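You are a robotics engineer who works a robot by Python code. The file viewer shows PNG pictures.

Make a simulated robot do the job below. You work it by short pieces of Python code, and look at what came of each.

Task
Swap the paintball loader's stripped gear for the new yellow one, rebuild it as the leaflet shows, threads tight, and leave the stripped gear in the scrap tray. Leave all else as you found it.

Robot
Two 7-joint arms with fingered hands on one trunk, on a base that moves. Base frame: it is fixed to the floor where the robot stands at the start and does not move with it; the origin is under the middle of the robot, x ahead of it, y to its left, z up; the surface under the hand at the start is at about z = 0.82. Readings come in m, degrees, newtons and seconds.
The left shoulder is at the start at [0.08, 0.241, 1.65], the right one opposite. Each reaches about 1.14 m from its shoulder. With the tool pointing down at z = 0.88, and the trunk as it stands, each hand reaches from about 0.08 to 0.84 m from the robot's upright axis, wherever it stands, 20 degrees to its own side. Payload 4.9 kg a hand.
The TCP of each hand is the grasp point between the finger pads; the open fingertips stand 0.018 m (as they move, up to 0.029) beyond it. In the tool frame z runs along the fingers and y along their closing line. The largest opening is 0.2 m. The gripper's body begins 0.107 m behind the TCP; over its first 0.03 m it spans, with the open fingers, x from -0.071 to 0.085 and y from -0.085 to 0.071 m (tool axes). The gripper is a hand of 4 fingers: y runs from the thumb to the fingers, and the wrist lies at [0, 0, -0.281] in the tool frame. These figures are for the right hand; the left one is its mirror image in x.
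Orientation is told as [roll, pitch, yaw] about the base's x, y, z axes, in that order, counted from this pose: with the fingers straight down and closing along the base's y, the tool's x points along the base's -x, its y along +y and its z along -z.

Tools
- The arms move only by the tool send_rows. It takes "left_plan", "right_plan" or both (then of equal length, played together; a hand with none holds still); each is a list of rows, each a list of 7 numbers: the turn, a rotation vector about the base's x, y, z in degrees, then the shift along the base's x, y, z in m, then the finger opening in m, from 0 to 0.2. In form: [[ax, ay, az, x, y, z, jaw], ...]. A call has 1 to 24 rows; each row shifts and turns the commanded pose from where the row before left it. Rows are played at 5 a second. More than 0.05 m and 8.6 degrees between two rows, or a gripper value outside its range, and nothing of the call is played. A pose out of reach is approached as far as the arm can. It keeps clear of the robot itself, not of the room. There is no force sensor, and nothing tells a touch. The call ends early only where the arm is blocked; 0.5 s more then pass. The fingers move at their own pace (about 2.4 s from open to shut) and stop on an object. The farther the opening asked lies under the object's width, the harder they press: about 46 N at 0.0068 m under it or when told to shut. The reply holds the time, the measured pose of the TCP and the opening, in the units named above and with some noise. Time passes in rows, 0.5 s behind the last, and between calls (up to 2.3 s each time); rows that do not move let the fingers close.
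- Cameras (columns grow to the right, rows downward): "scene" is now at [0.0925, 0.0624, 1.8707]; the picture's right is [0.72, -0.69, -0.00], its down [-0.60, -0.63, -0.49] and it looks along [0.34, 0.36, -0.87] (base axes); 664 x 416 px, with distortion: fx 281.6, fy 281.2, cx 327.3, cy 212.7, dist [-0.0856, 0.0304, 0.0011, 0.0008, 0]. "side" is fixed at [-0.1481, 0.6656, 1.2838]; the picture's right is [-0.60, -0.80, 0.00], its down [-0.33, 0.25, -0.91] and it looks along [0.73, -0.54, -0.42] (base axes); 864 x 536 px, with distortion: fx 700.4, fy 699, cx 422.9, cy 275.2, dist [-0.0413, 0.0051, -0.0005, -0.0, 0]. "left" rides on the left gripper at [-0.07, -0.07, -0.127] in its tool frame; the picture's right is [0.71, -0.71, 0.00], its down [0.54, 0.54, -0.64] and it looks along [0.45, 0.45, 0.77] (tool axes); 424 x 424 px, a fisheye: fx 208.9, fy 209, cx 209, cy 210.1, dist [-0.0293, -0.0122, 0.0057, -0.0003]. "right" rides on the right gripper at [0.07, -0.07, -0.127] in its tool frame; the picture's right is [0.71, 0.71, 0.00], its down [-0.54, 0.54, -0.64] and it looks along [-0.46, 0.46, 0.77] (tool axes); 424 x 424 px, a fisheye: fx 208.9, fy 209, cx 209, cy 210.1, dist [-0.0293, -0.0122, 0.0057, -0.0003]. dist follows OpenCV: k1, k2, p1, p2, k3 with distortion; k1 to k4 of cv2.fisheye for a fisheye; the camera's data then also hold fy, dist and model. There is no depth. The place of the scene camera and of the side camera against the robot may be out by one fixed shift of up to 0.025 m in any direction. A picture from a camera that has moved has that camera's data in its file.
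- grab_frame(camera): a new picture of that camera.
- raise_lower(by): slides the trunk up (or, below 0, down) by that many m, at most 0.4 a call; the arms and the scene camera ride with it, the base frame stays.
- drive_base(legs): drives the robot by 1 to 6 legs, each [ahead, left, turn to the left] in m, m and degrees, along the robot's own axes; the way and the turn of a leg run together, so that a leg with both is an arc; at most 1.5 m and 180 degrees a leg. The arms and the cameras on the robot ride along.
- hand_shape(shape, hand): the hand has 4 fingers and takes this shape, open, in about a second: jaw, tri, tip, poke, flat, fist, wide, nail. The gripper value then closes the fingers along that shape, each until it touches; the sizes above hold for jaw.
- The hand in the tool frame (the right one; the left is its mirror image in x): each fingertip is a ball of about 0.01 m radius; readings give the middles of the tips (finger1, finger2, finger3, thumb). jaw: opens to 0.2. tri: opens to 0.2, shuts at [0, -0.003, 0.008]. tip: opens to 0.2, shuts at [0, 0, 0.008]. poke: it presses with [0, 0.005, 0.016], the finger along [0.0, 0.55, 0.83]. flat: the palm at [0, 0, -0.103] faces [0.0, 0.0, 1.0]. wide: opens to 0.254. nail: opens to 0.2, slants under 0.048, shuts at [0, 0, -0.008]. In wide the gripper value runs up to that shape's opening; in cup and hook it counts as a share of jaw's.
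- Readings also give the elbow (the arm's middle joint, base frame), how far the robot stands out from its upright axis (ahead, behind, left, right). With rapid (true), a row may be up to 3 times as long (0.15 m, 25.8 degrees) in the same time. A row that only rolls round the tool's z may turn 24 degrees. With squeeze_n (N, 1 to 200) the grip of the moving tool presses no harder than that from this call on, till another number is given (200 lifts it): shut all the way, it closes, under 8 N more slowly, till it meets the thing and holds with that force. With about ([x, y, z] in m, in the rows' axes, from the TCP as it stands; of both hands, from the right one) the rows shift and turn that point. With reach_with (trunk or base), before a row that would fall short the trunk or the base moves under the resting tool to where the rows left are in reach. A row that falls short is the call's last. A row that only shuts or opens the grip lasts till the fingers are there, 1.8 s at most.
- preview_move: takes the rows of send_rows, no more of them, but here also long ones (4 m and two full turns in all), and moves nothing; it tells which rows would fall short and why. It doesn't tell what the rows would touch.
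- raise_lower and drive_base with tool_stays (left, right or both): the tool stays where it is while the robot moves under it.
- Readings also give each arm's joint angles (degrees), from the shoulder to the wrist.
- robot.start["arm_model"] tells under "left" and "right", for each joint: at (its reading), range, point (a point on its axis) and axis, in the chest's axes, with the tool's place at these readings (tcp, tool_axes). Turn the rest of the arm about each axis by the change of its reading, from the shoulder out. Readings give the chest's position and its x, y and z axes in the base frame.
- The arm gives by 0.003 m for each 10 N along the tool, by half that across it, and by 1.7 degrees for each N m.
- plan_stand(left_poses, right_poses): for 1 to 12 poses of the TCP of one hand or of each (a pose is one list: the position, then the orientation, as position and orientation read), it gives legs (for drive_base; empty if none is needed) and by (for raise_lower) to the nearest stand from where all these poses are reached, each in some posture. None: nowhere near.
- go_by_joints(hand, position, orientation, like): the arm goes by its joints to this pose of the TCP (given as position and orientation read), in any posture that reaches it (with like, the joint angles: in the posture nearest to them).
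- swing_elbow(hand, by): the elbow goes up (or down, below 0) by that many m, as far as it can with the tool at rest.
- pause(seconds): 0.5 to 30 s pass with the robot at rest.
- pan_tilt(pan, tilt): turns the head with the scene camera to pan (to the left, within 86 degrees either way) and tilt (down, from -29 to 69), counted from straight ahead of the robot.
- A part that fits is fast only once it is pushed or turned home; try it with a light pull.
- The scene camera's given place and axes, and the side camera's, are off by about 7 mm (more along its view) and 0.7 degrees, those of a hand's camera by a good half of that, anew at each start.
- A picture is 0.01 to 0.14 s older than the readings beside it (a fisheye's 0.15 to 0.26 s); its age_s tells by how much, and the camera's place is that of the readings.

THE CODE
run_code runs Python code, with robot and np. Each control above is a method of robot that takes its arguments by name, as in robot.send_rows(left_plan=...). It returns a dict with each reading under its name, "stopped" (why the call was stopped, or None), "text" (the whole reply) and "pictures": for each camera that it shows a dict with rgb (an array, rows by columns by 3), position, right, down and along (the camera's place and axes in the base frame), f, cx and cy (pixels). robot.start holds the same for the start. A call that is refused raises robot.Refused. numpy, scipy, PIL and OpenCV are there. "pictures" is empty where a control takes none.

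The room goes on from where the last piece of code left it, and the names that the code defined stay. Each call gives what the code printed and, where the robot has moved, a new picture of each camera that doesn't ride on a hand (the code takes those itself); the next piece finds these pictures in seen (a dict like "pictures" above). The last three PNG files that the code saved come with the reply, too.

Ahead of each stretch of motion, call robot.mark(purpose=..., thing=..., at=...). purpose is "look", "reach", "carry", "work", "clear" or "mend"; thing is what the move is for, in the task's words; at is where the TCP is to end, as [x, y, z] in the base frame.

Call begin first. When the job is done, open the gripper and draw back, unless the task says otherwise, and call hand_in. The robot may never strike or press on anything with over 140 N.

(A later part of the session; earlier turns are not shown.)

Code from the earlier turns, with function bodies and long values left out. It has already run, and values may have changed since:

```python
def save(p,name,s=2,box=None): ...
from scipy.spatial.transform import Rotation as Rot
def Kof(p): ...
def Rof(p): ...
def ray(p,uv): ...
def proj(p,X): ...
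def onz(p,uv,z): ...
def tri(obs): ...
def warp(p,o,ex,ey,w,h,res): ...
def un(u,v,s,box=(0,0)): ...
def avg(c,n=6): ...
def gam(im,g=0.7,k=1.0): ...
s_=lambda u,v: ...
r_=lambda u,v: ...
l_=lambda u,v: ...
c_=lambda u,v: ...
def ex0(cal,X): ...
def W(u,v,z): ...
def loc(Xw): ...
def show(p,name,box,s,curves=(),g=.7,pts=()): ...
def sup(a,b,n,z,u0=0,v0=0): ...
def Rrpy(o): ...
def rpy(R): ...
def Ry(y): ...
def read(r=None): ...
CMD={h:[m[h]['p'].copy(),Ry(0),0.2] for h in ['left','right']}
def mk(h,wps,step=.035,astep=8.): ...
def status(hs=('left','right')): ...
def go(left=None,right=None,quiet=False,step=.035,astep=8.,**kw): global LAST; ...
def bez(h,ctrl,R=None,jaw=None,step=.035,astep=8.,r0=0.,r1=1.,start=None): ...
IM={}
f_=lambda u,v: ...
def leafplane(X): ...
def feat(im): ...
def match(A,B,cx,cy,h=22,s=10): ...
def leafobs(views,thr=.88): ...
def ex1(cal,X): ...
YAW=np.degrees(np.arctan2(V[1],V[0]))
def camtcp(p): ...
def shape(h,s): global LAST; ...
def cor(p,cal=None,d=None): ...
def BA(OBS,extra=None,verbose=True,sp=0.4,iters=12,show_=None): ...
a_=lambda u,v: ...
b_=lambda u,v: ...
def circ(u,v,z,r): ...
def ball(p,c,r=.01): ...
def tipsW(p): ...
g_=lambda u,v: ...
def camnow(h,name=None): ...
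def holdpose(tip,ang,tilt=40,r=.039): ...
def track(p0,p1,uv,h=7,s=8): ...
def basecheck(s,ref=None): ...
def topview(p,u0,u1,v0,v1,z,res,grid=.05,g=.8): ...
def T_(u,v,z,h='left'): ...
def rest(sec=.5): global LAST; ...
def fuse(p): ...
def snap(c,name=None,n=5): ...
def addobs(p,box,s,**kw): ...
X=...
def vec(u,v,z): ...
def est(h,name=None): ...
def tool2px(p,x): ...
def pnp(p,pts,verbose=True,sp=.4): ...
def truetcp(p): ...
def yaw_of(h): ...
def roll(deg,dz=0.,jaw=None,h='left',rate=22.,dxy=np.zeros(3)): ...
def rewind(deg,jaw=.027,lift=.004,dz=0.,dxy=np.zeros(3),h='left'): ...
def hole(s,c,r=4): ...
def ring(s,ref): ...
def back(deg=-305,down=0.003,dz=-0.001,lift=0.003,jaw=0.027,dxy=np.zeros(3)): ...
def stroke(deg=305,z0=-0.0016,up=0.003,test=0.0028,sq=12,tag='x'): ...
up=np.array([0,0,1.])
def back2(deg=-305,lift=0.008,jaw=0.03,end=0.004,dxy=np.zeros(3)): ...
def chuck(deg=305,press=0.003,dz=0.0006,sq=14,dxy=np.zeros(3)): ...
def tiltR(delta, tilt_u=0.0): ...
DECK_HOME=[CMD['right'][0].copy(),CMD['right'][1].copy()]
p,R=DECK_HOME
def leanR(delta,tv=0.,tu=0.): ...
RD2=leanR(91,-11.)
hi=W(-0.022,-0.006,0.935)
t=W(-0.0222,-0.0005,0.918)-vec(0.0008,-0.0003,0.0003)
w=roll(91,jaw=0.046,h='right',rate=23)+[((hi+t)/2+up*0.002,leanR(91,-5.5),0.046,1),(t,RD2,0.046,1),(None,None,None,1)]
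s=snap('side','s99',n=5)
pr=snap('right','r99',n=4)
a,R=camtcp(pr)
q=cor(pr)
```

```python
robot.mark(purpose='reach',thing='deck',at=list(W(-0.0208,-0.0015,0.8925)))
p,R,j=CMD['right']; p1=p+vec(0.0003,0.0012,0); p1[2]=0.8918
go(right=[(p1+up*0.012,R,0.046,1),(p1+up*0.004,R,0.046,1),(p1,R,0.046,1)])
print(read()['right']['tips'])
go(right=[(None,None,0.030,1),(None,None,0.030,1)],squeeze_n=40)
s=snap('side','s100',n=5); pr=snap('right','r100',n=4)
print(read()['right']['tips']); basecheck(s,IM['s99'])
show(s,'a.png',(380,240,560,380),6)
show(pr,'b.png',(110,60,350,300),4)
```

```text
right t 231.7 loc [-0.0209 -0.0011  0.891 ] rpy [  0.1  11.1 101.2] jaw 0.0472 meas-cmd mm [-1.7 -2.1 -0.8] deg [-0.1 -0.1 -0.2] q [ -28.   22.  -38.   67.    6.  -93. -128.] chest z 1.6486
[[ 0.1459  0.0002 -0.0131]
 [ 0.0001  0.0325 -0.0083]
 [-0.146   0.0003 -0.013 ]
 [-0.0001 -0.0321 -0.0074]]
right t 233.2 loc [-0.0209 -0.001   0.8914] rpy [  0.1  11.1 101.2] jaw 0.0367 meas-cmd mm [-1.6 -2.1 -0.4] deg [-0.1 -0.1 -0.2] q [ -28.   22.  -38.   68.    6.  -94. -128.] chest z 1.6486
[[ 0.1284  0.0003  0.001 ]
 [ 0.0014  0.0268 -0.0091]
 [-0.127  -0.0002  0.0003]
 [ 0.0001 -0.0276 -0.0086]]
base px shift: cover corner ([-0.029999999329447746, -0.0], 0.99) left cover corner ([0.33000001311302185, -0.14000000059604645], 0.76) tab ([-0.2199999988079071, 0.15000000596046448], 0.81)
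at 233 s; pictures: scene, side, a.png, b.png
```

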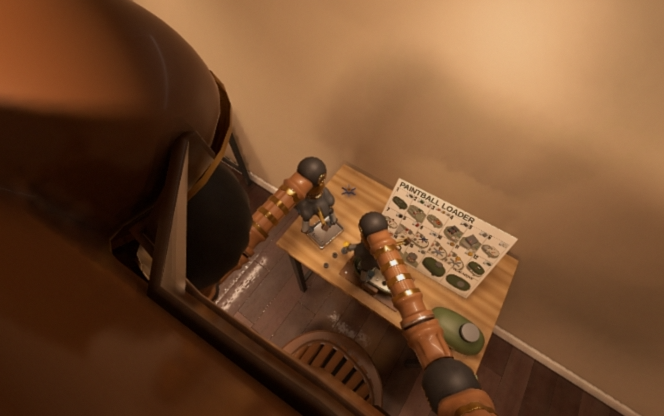

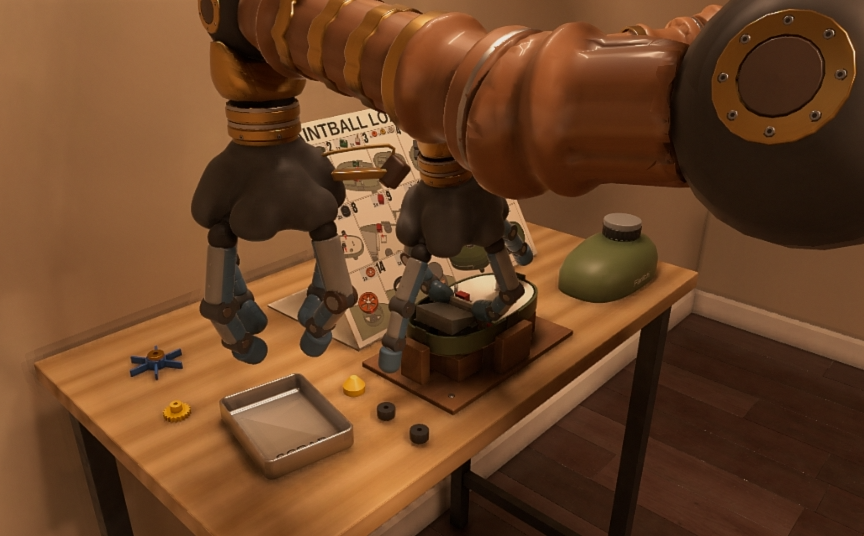

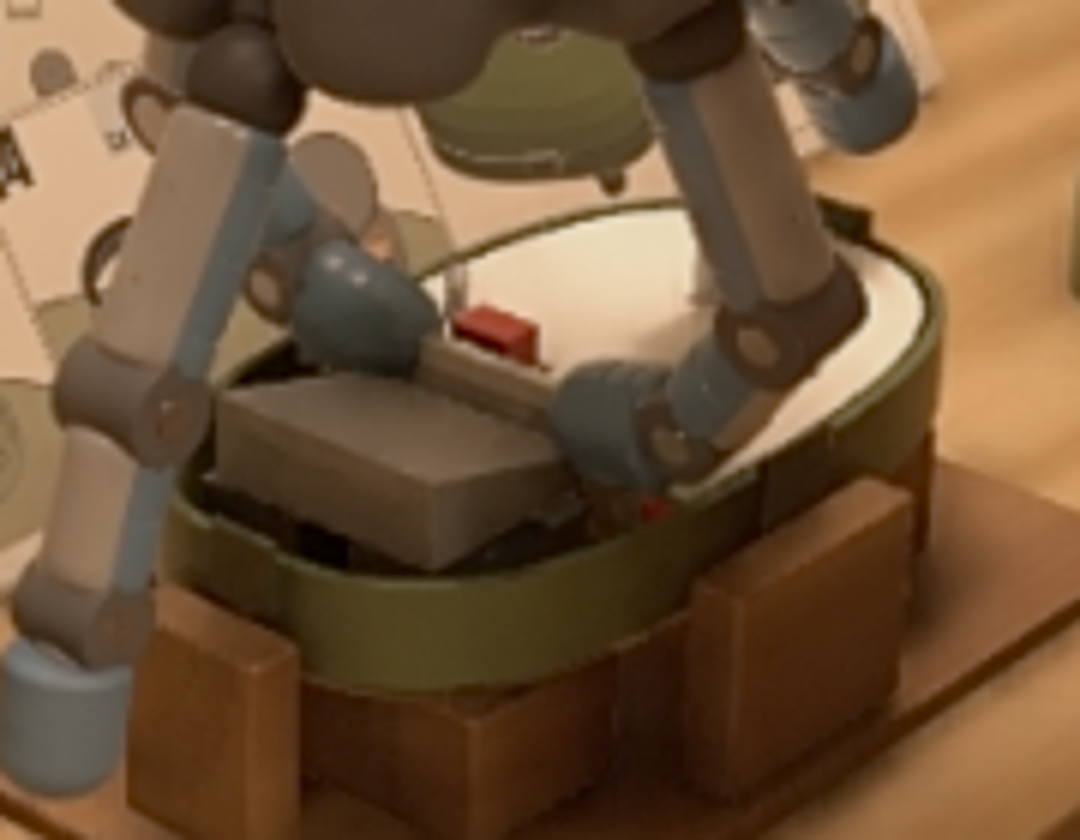

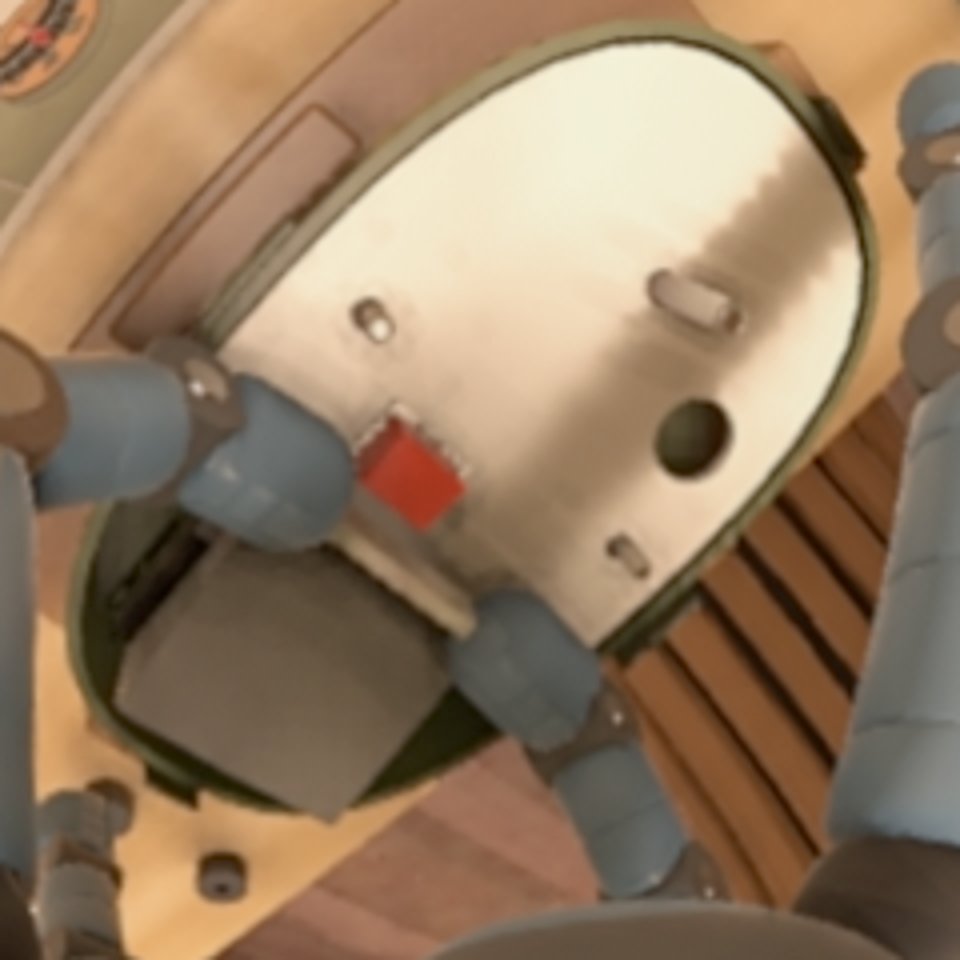

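```python
DECK_HOME=[CMD['right'][0].copy(),CMD['right'][1].copy()]
robot.mark(purpose='carry',thing='deck',at=list(W(0.20,-0.03,0.97)))
p,R,j=CMD['right']
go(right=[(p+up*0.004,R,None,1),(p+up*0.009,R,None,1),(None,None,None,1)])
s=snap('side','s101',n=5); pr=snap('right','r101',n=4)
print(read()['right']['tips']); basecheck(s,IM['s100'])
print('hand: hole',track(IM['r100'],pr,(283,169)),'red',track(IM['r100'],pr,(213,179)))
show(s,'a.png',(380,240,560,380),6)
show(pr,'b.png',(110,60,350,300),4)
```

```text
right t 234.1 loc [-0.0203 -0.0004  0.901 ] rpy [  0.1  11.  101.2] jaw 0.0364 meas-cmd mm [-0.9 -2.6  0.2] deg [ 0.  -0.1 -0.2] q [ -27.   21.  -39.   69.    6.  -95. -128.] chest z 1.6486
[[ 0.1208  0.0004  0.0053]
 [ 0.0014  0.0268 -0.0091]
 [-0.1156 -0.0002  0.0058]
 [ 0.0001 -0.0276 -0.0086]]
base px shift: cover corner ([0.10999999940395355, 0.38999998569488525], 0.98) left cover corner ([-0.30000001192092896, 0.2199999988079071], 0.8) tab ([-0.3700000047683716, 0.23999999463558197], 0.84)
hand: hole ([-3.640000104904175, -0.46000000834465027], 0.93) red ([-0.6499999761581421, -1.0199999809265137], 0.94)
at 234 s; pictures: scene, side, a.png, b.png
```

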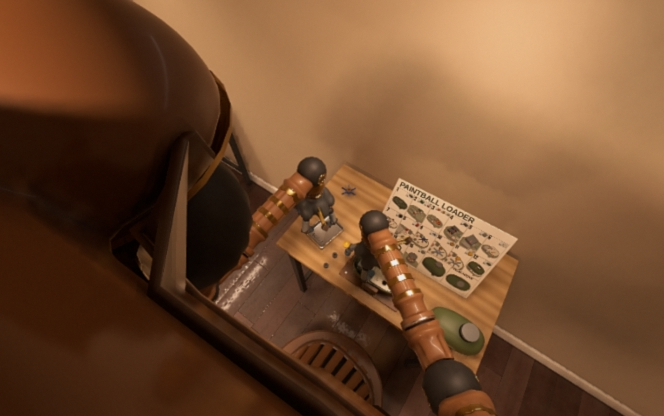

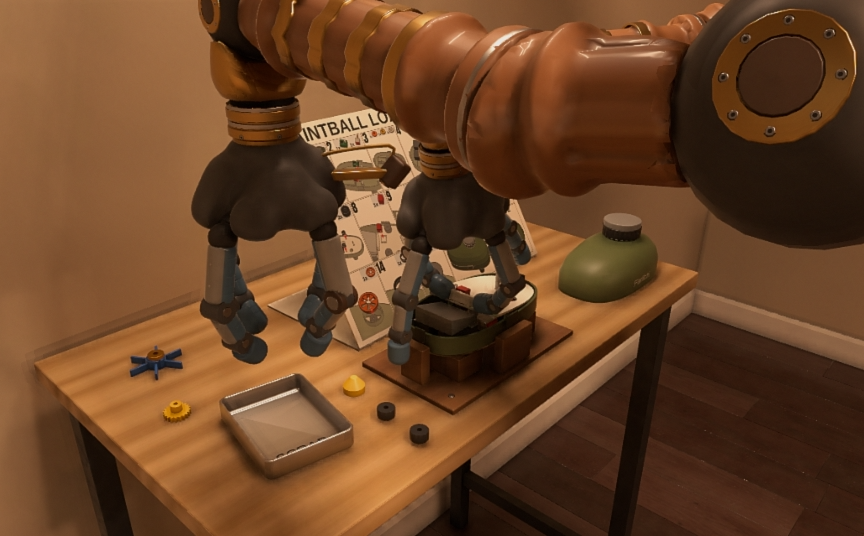

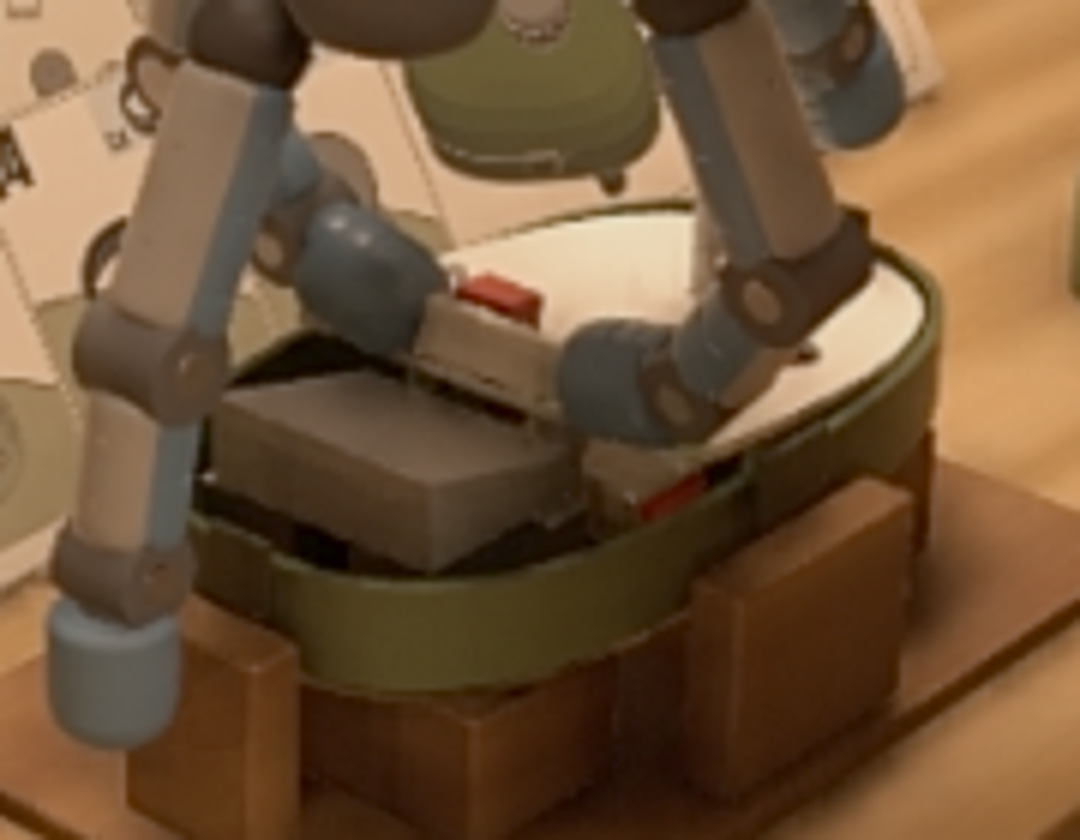

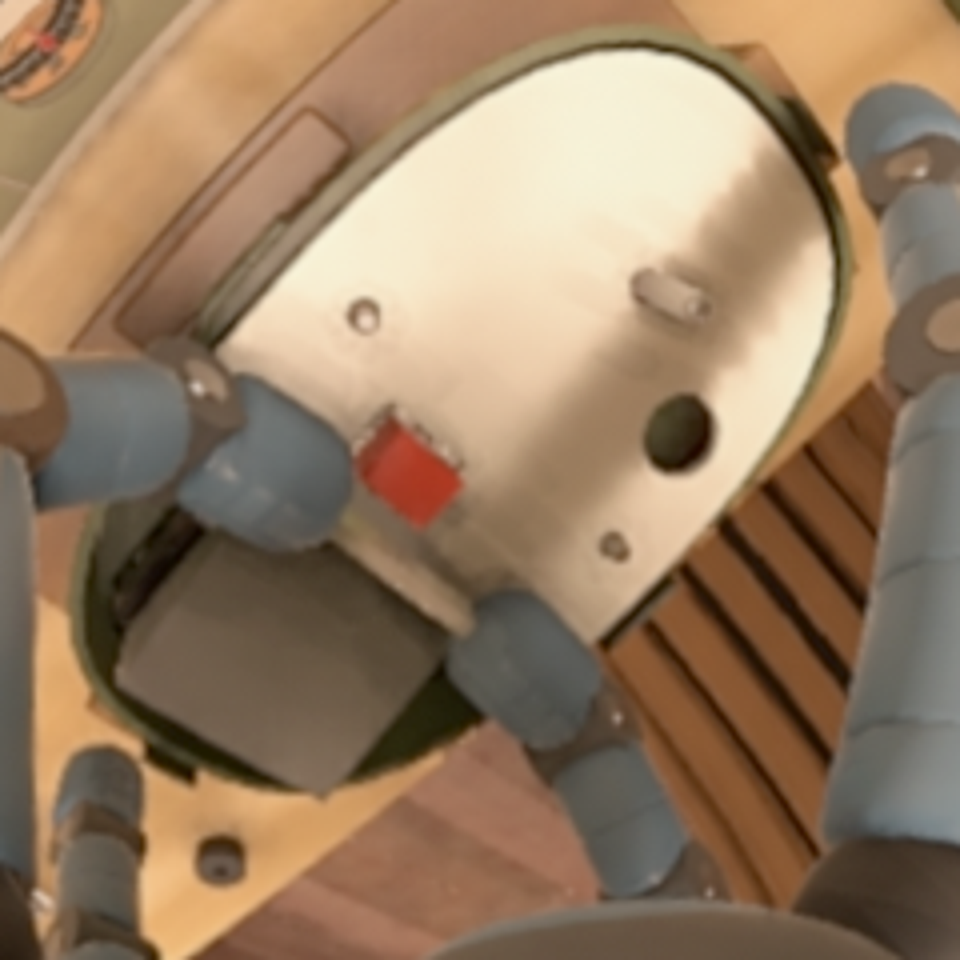

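```python
p,R,j=CMD['right']
go(right=[(p+up*0.001,leanR(91,-19.),None,2)])
sA=snap('side','s102',n=1); pA=snap('right','r102',n=1)
print('t',read()['t'],'hand: hole',track(IM['r101'],pA,(279,168)),'vs seated',track(IM['r100'],pA,(283,169)))
s=snap('side','s103',n=5); pr=snap('right','r103',n=4)
print('later: hole',track(pA,pr,(276,168)))
print(read()['right']['tips']); basecheck(s,IM['s100'])
show(s,'a.png',(380,240,560,380),6)
show(pr,'b.png',(110,60,350,300),4)
```

```text
right t 235.0 loc [-0.0211  0.0001  0.9022] rpy [  0.6  19.4 101.5] jaw 0.0362 meas-cmd mm [-0.6 -1.7  0.4] deg [-0.4  0.2 -0.1] q [ -32.   26.  -40.   61.    6.  -98. -125.] chest z 1.6502
t 235.0 hand: hole ([-3.9800000190734863, -1.0299999713897705], 0.92) vs seated (None, 0)
later: hole ([0.009999999776482582, -0.0], 1.0)
[[ 0.1162 -0.0002  0.0066]
 [ 0.0014  0.0268 -0.0091]
 [-0.1156 -0.0002  0.0058]
 [ 0.0001 -0.0276 -0.0086]]
base px shift: cover corner ([-1.1699999570846558, 0.33000001311302185], 0.99) left cover corner ([-0.3499999940395355, 0.27000001072883606], 0.89) tab ([-0.4399999976158142, 0.2800000011920929], 0.78)
at 235 s; pictures: scene, side, a.png, b.png
```

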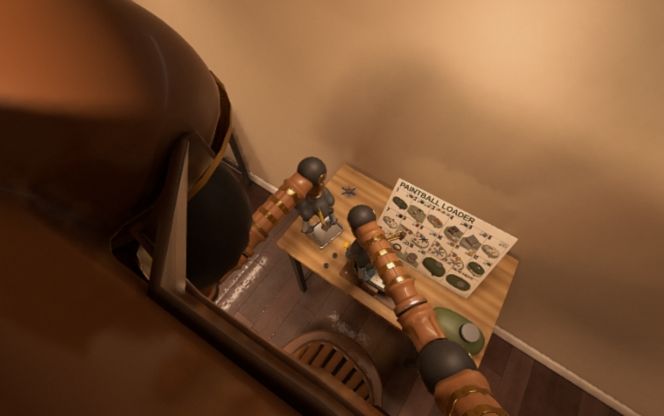

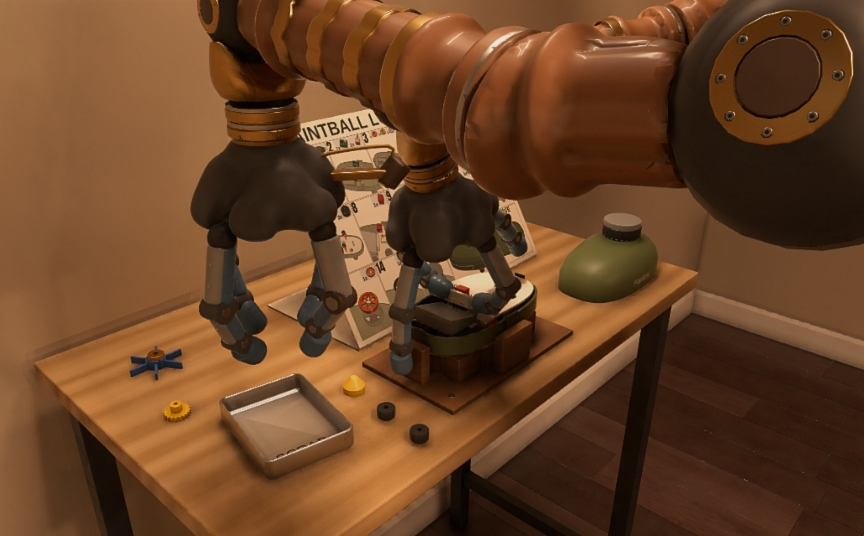

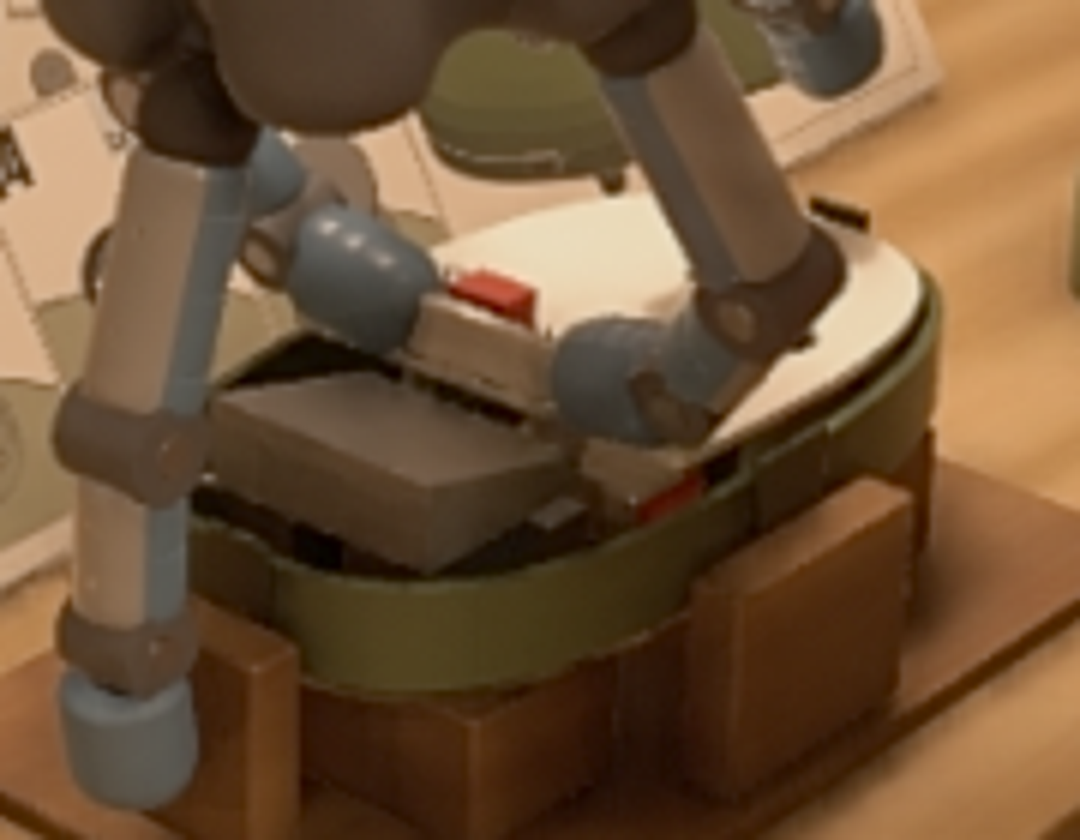

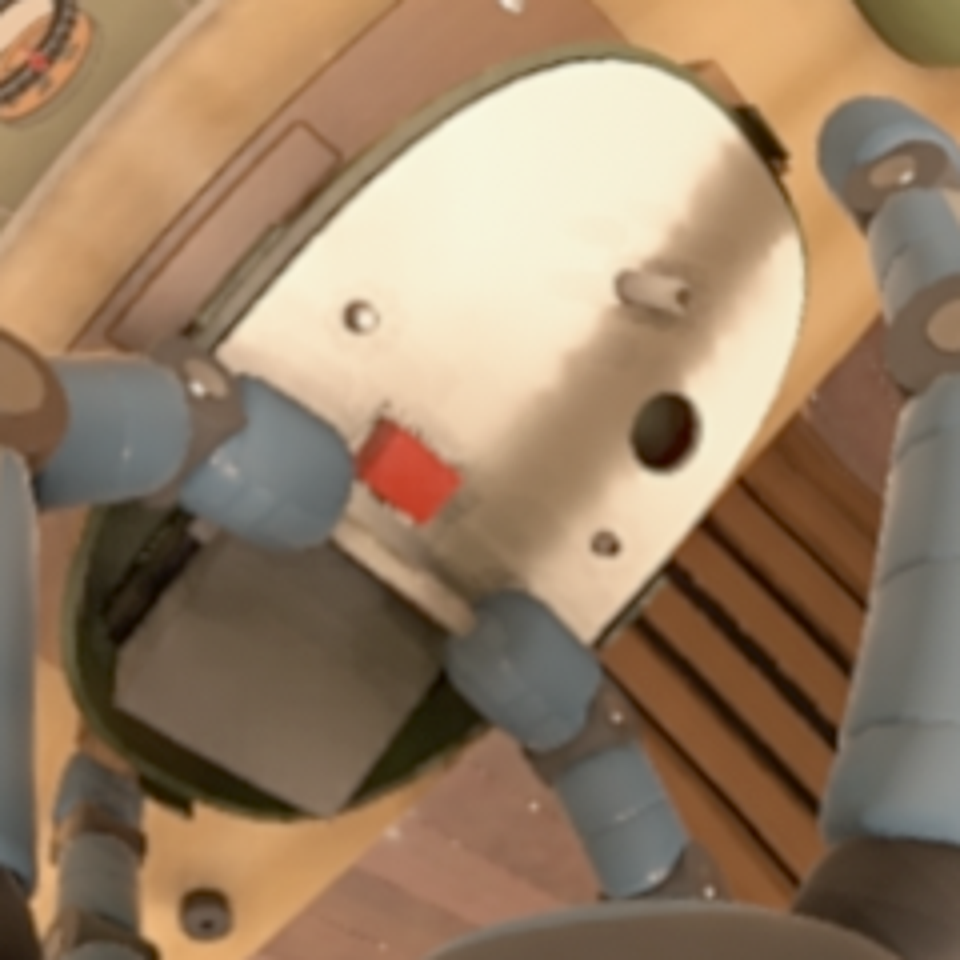

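```python
p2=snap('right','r104',n=3); print('since: hole',track(IM['r103'],p2,(276,168)))
rest(1.0); p3=snap('right','r105',n=4); s=snap('side','s105',n=5); print('t',read()['t'],'after pause: hole',track(IM['r103'],p3,(276,168)))
print(read()['right']['tips'],read()['right']['jaw'])
show(s,'a.png',(380,240,560,380),6)
```

```text
since: hole ([0.009999999776482582, 0.009999999776482582], 1.0)
t 236.0 after pause: hole ([0.28999999165534973, -0.009999999776482582], 0.98)
[[ 0.114  -0.0007  0.007 ]
 [ 0.0014  0.0268 -0.0091]
 [-0.1141 -0.0008  0.0071]
 [ 0.0001 -0.0276 -0.0086]] 0.0362
at 236 s; pictures: scene, side, a.png
```

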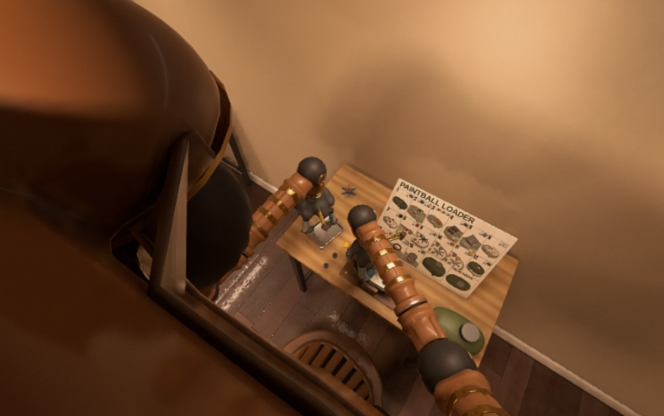

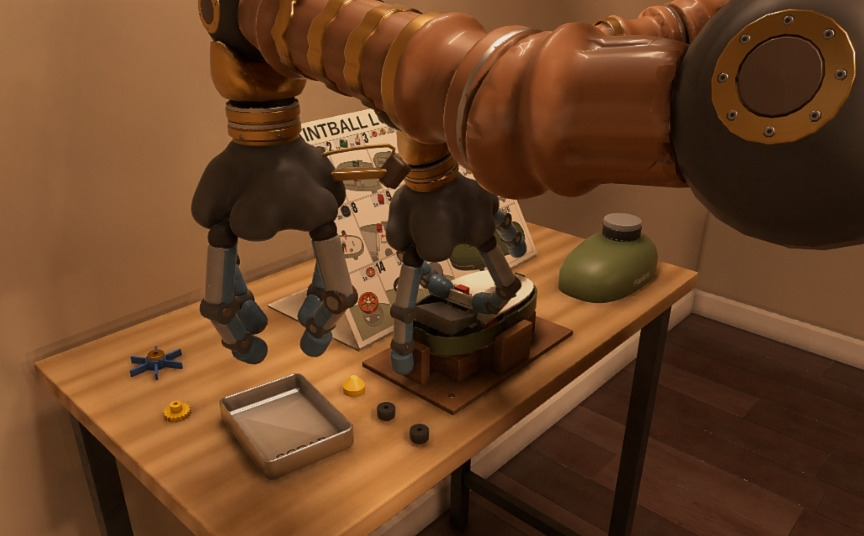

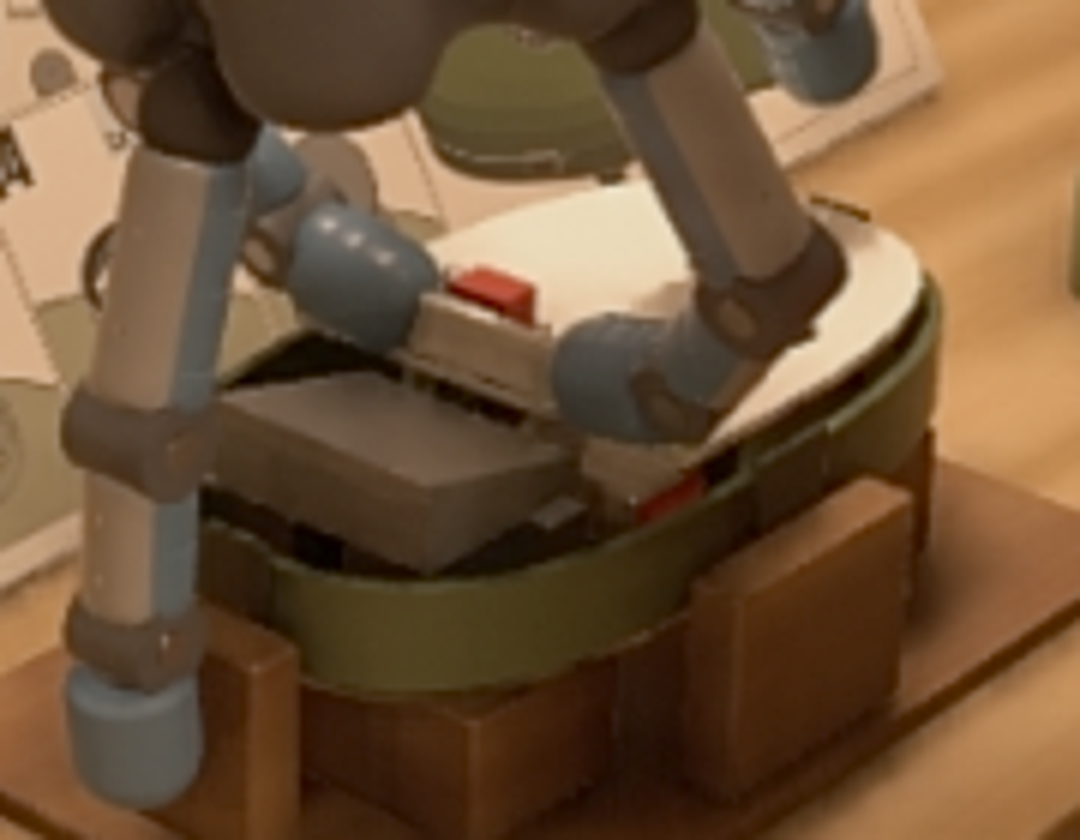

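```python
DECK_LEVEL=[CMD['right'][0].copy(),CMD['right'][1].copy()]
p,R,j=CMD['right']
go(right=[(p+up*0.010,R,None,3)])
s=snap('side','s106',n=5); pr=snap('right','r106',n=4); basecheck(s,IM['s105']); print('hole in hand',track(IM['r105'],pr,(276,168)))
sh=track(IM['s105'],s,(473,321))[0]
if abs(sh[1])<0.7:
    go(right=[(p+up*0.026,R,None,4)])
    s=snap('side','s107',n=5); pr=snap('right','r107',n=4); basecheck(s,IM['s105']); print('hole in hand',track(IM['r105'],pr,(276,168)))
print(read()['right']['tips'])
show(s,'a.png',(380,220,560,360),6)
show(pr,'b.png',(110,60,350,300),4)
```

```text
right t 237.1 loc [-0.0205 -0.0005  0.9109] rpy [  0.5  19.2 101.6] jaw 0.0362 meas-cmd mm [-1.1 -2.4 -0.9] deg [-0.2  0.1  0.1] q [ -32.   26.  -40.   63.    6. -100. -125.] chest z 1.6496
base px shift: cover corner ([0.17000000178813934, -0.09000000357627869], 0.98) left cover corner ([0.05999999865889549, -0.03999999910593033], 0.89) tab ([-0.05000000074505806, -0.07000000029802322], 0.97)
hole in hand ([-1.909999966621399, -1.149999976158142], 0.73)
right t 238.4 loc [-0.0212  0.      0.9276] rpy [  0.4  19.2 101.6] jaw 0.0344 meas-cmd mm [-0.7 -1.6 -0.2] deg [-0.2  0.   0.1] q [ -31.   26.  -40.   66.    5. -102. -125.] chest z 1.6496
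base px shift: cover corner ([-0.019999999552965164, -0.1599999964237213], 0.99) left cover corner ([0.38999998569488525, -0.23999999463558197], 0.82) tab ([-0.03999999910593033, 0.10999999940395355], 0.92)
hole in hand ([-3.819999933242798, -3.25], 0.7)
[[ 0.1116 -0.0003  0.0081]
 [-0.0001  0.028  -0.0078]
 [-0.1129 -0.0002  0.0083]
 [-0.0003 -0.0259 -0.0092]]
at 238 s; pictures: scene, side, a.png, b.png
```

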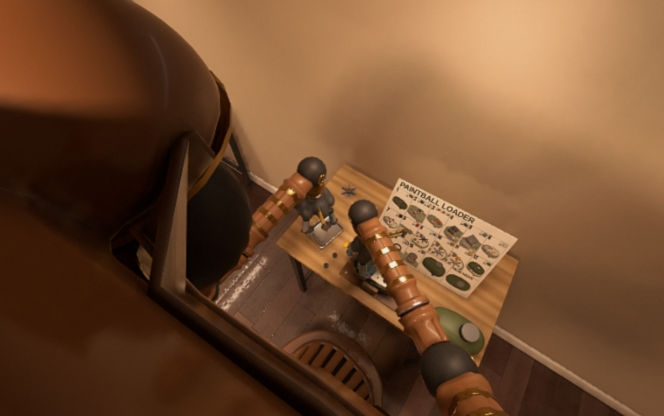

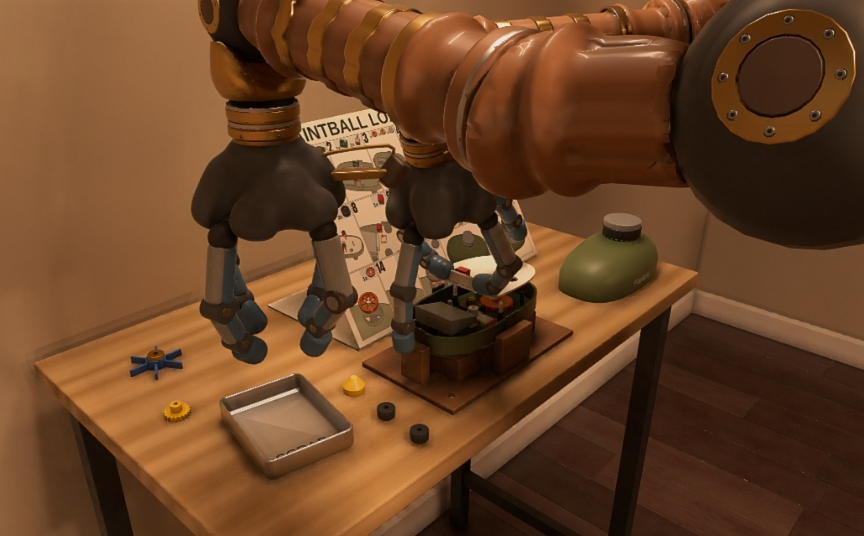

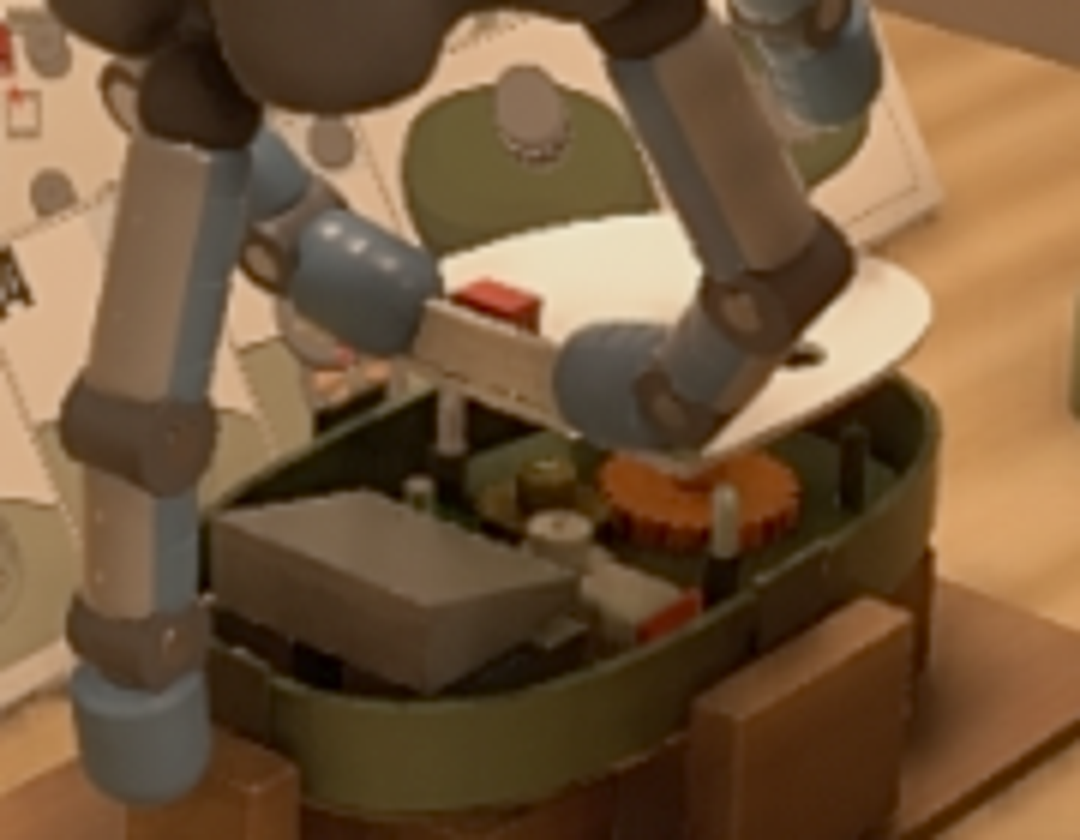

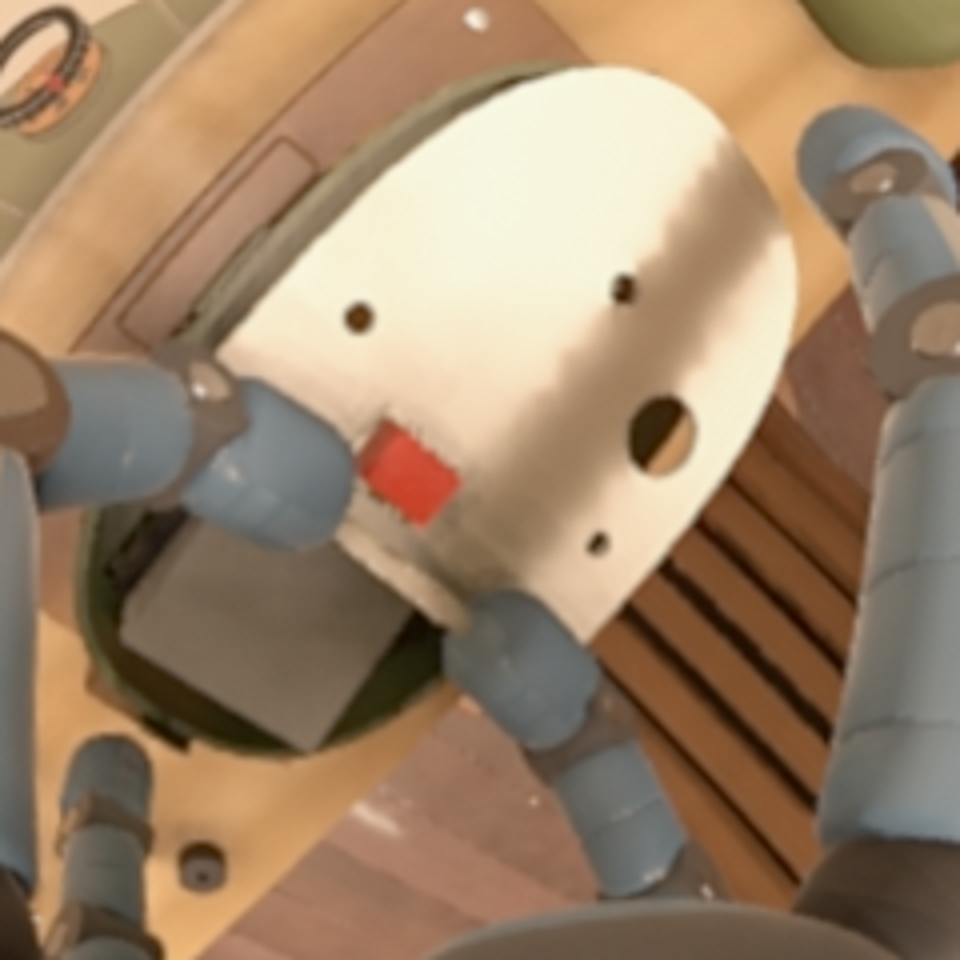

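```python
DECK_OFF=[CMD['right'][0].copy(),CMD['right'][1].copy()]; print(loc(DECK_OFF[0]))
DECK_HOLD=W(0.305,-0.02,0.985)
robot.mark(purpose='carry',thing='deck',at=list(DECK_HOLD))
p,R,j=CMD['right']
w=bez('right',[p+up*0.07,W(0.06,-0.01,1.0),W(0.22,-0.02,0.99),DECK_HOLD],leanR(91,-21.),None,step=0.028)
print(np.array([loc(a[0]) for a in w]))
go(right=w)
s=snap('side','s108',n=8); pr=snap('right','r108',n=4); sc=snap('scene','c108',n=8); pl=snap('left','l108',n=4)
print('hole in hand',track(IM['r107'],pr,(266,132)),track(IM['r107'],pr,(199,139)))
print(read()['right']['tips'])
show(s,'a.png',(430,265,545,345),9,g=.6)
show(pr,'b.png',(110,60,350,300),4)
show(sc,'c.png',(345,245,415,305),14,g=.6)
```

```text
[-0.0227  0.001   0.9278]
[[-0.0216  0.0009  0.9401]
 [-0.0163  0.0002  0.9548]
 [-0.0041 -0.0012  0.9686]
 [ 0.0142 -0.0031  0.9787]
 [ 0.0361 -0.0052  0.9852]
 [ 0.0602 -0.0073  0.9891]
 [ 0.0856 -0.0094  0.9913]
 [ 0.1118 -0.0114  0.9923]
 [ 0.1383 -0.0132  0.9924]
 [ 0.1645 -0.0148  0.9919]
 [ 0.19   -0.0163  0.9911]
 [ 0.2145 -0.0175  0.99  ]
 [ 0.2374 -0.0185  0.9889]
 [ 0.2584 -0.0192  0.9877]
 [ 0.2769 -0.0197  0.9867]
 [ 0.2926 -0.0199  0.9857]
 [ 0.305  -0.02    0.985 ]]
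right t 242.3 loc [ 0.3078 -0.0221  0.9838] rpy [  0.6  21.2 101.6] jaw 0.0350 meas-cmd mm [-1.5 -3.2 -1.2] deg [-0.2  0.2  0. ] q [   6.   -3.  -31.  105.  -23. -106. -172.] chest z 1.6506
hole in hand ([-4.139999866485596, -1.6699999570846558], 0.91) ([-1.9700000286102295, 0.4300000071525574], 0.96)
[[ 0.1143  0.      0.0057]
 [ 0.001   0.0276 -0.0077]
 [-0.1145  0.      0.0071]
 [-0.0003 -0.0259 -0.0092]]
at 242 s; pictures: scene, side, a.png, b.png, c.png
```

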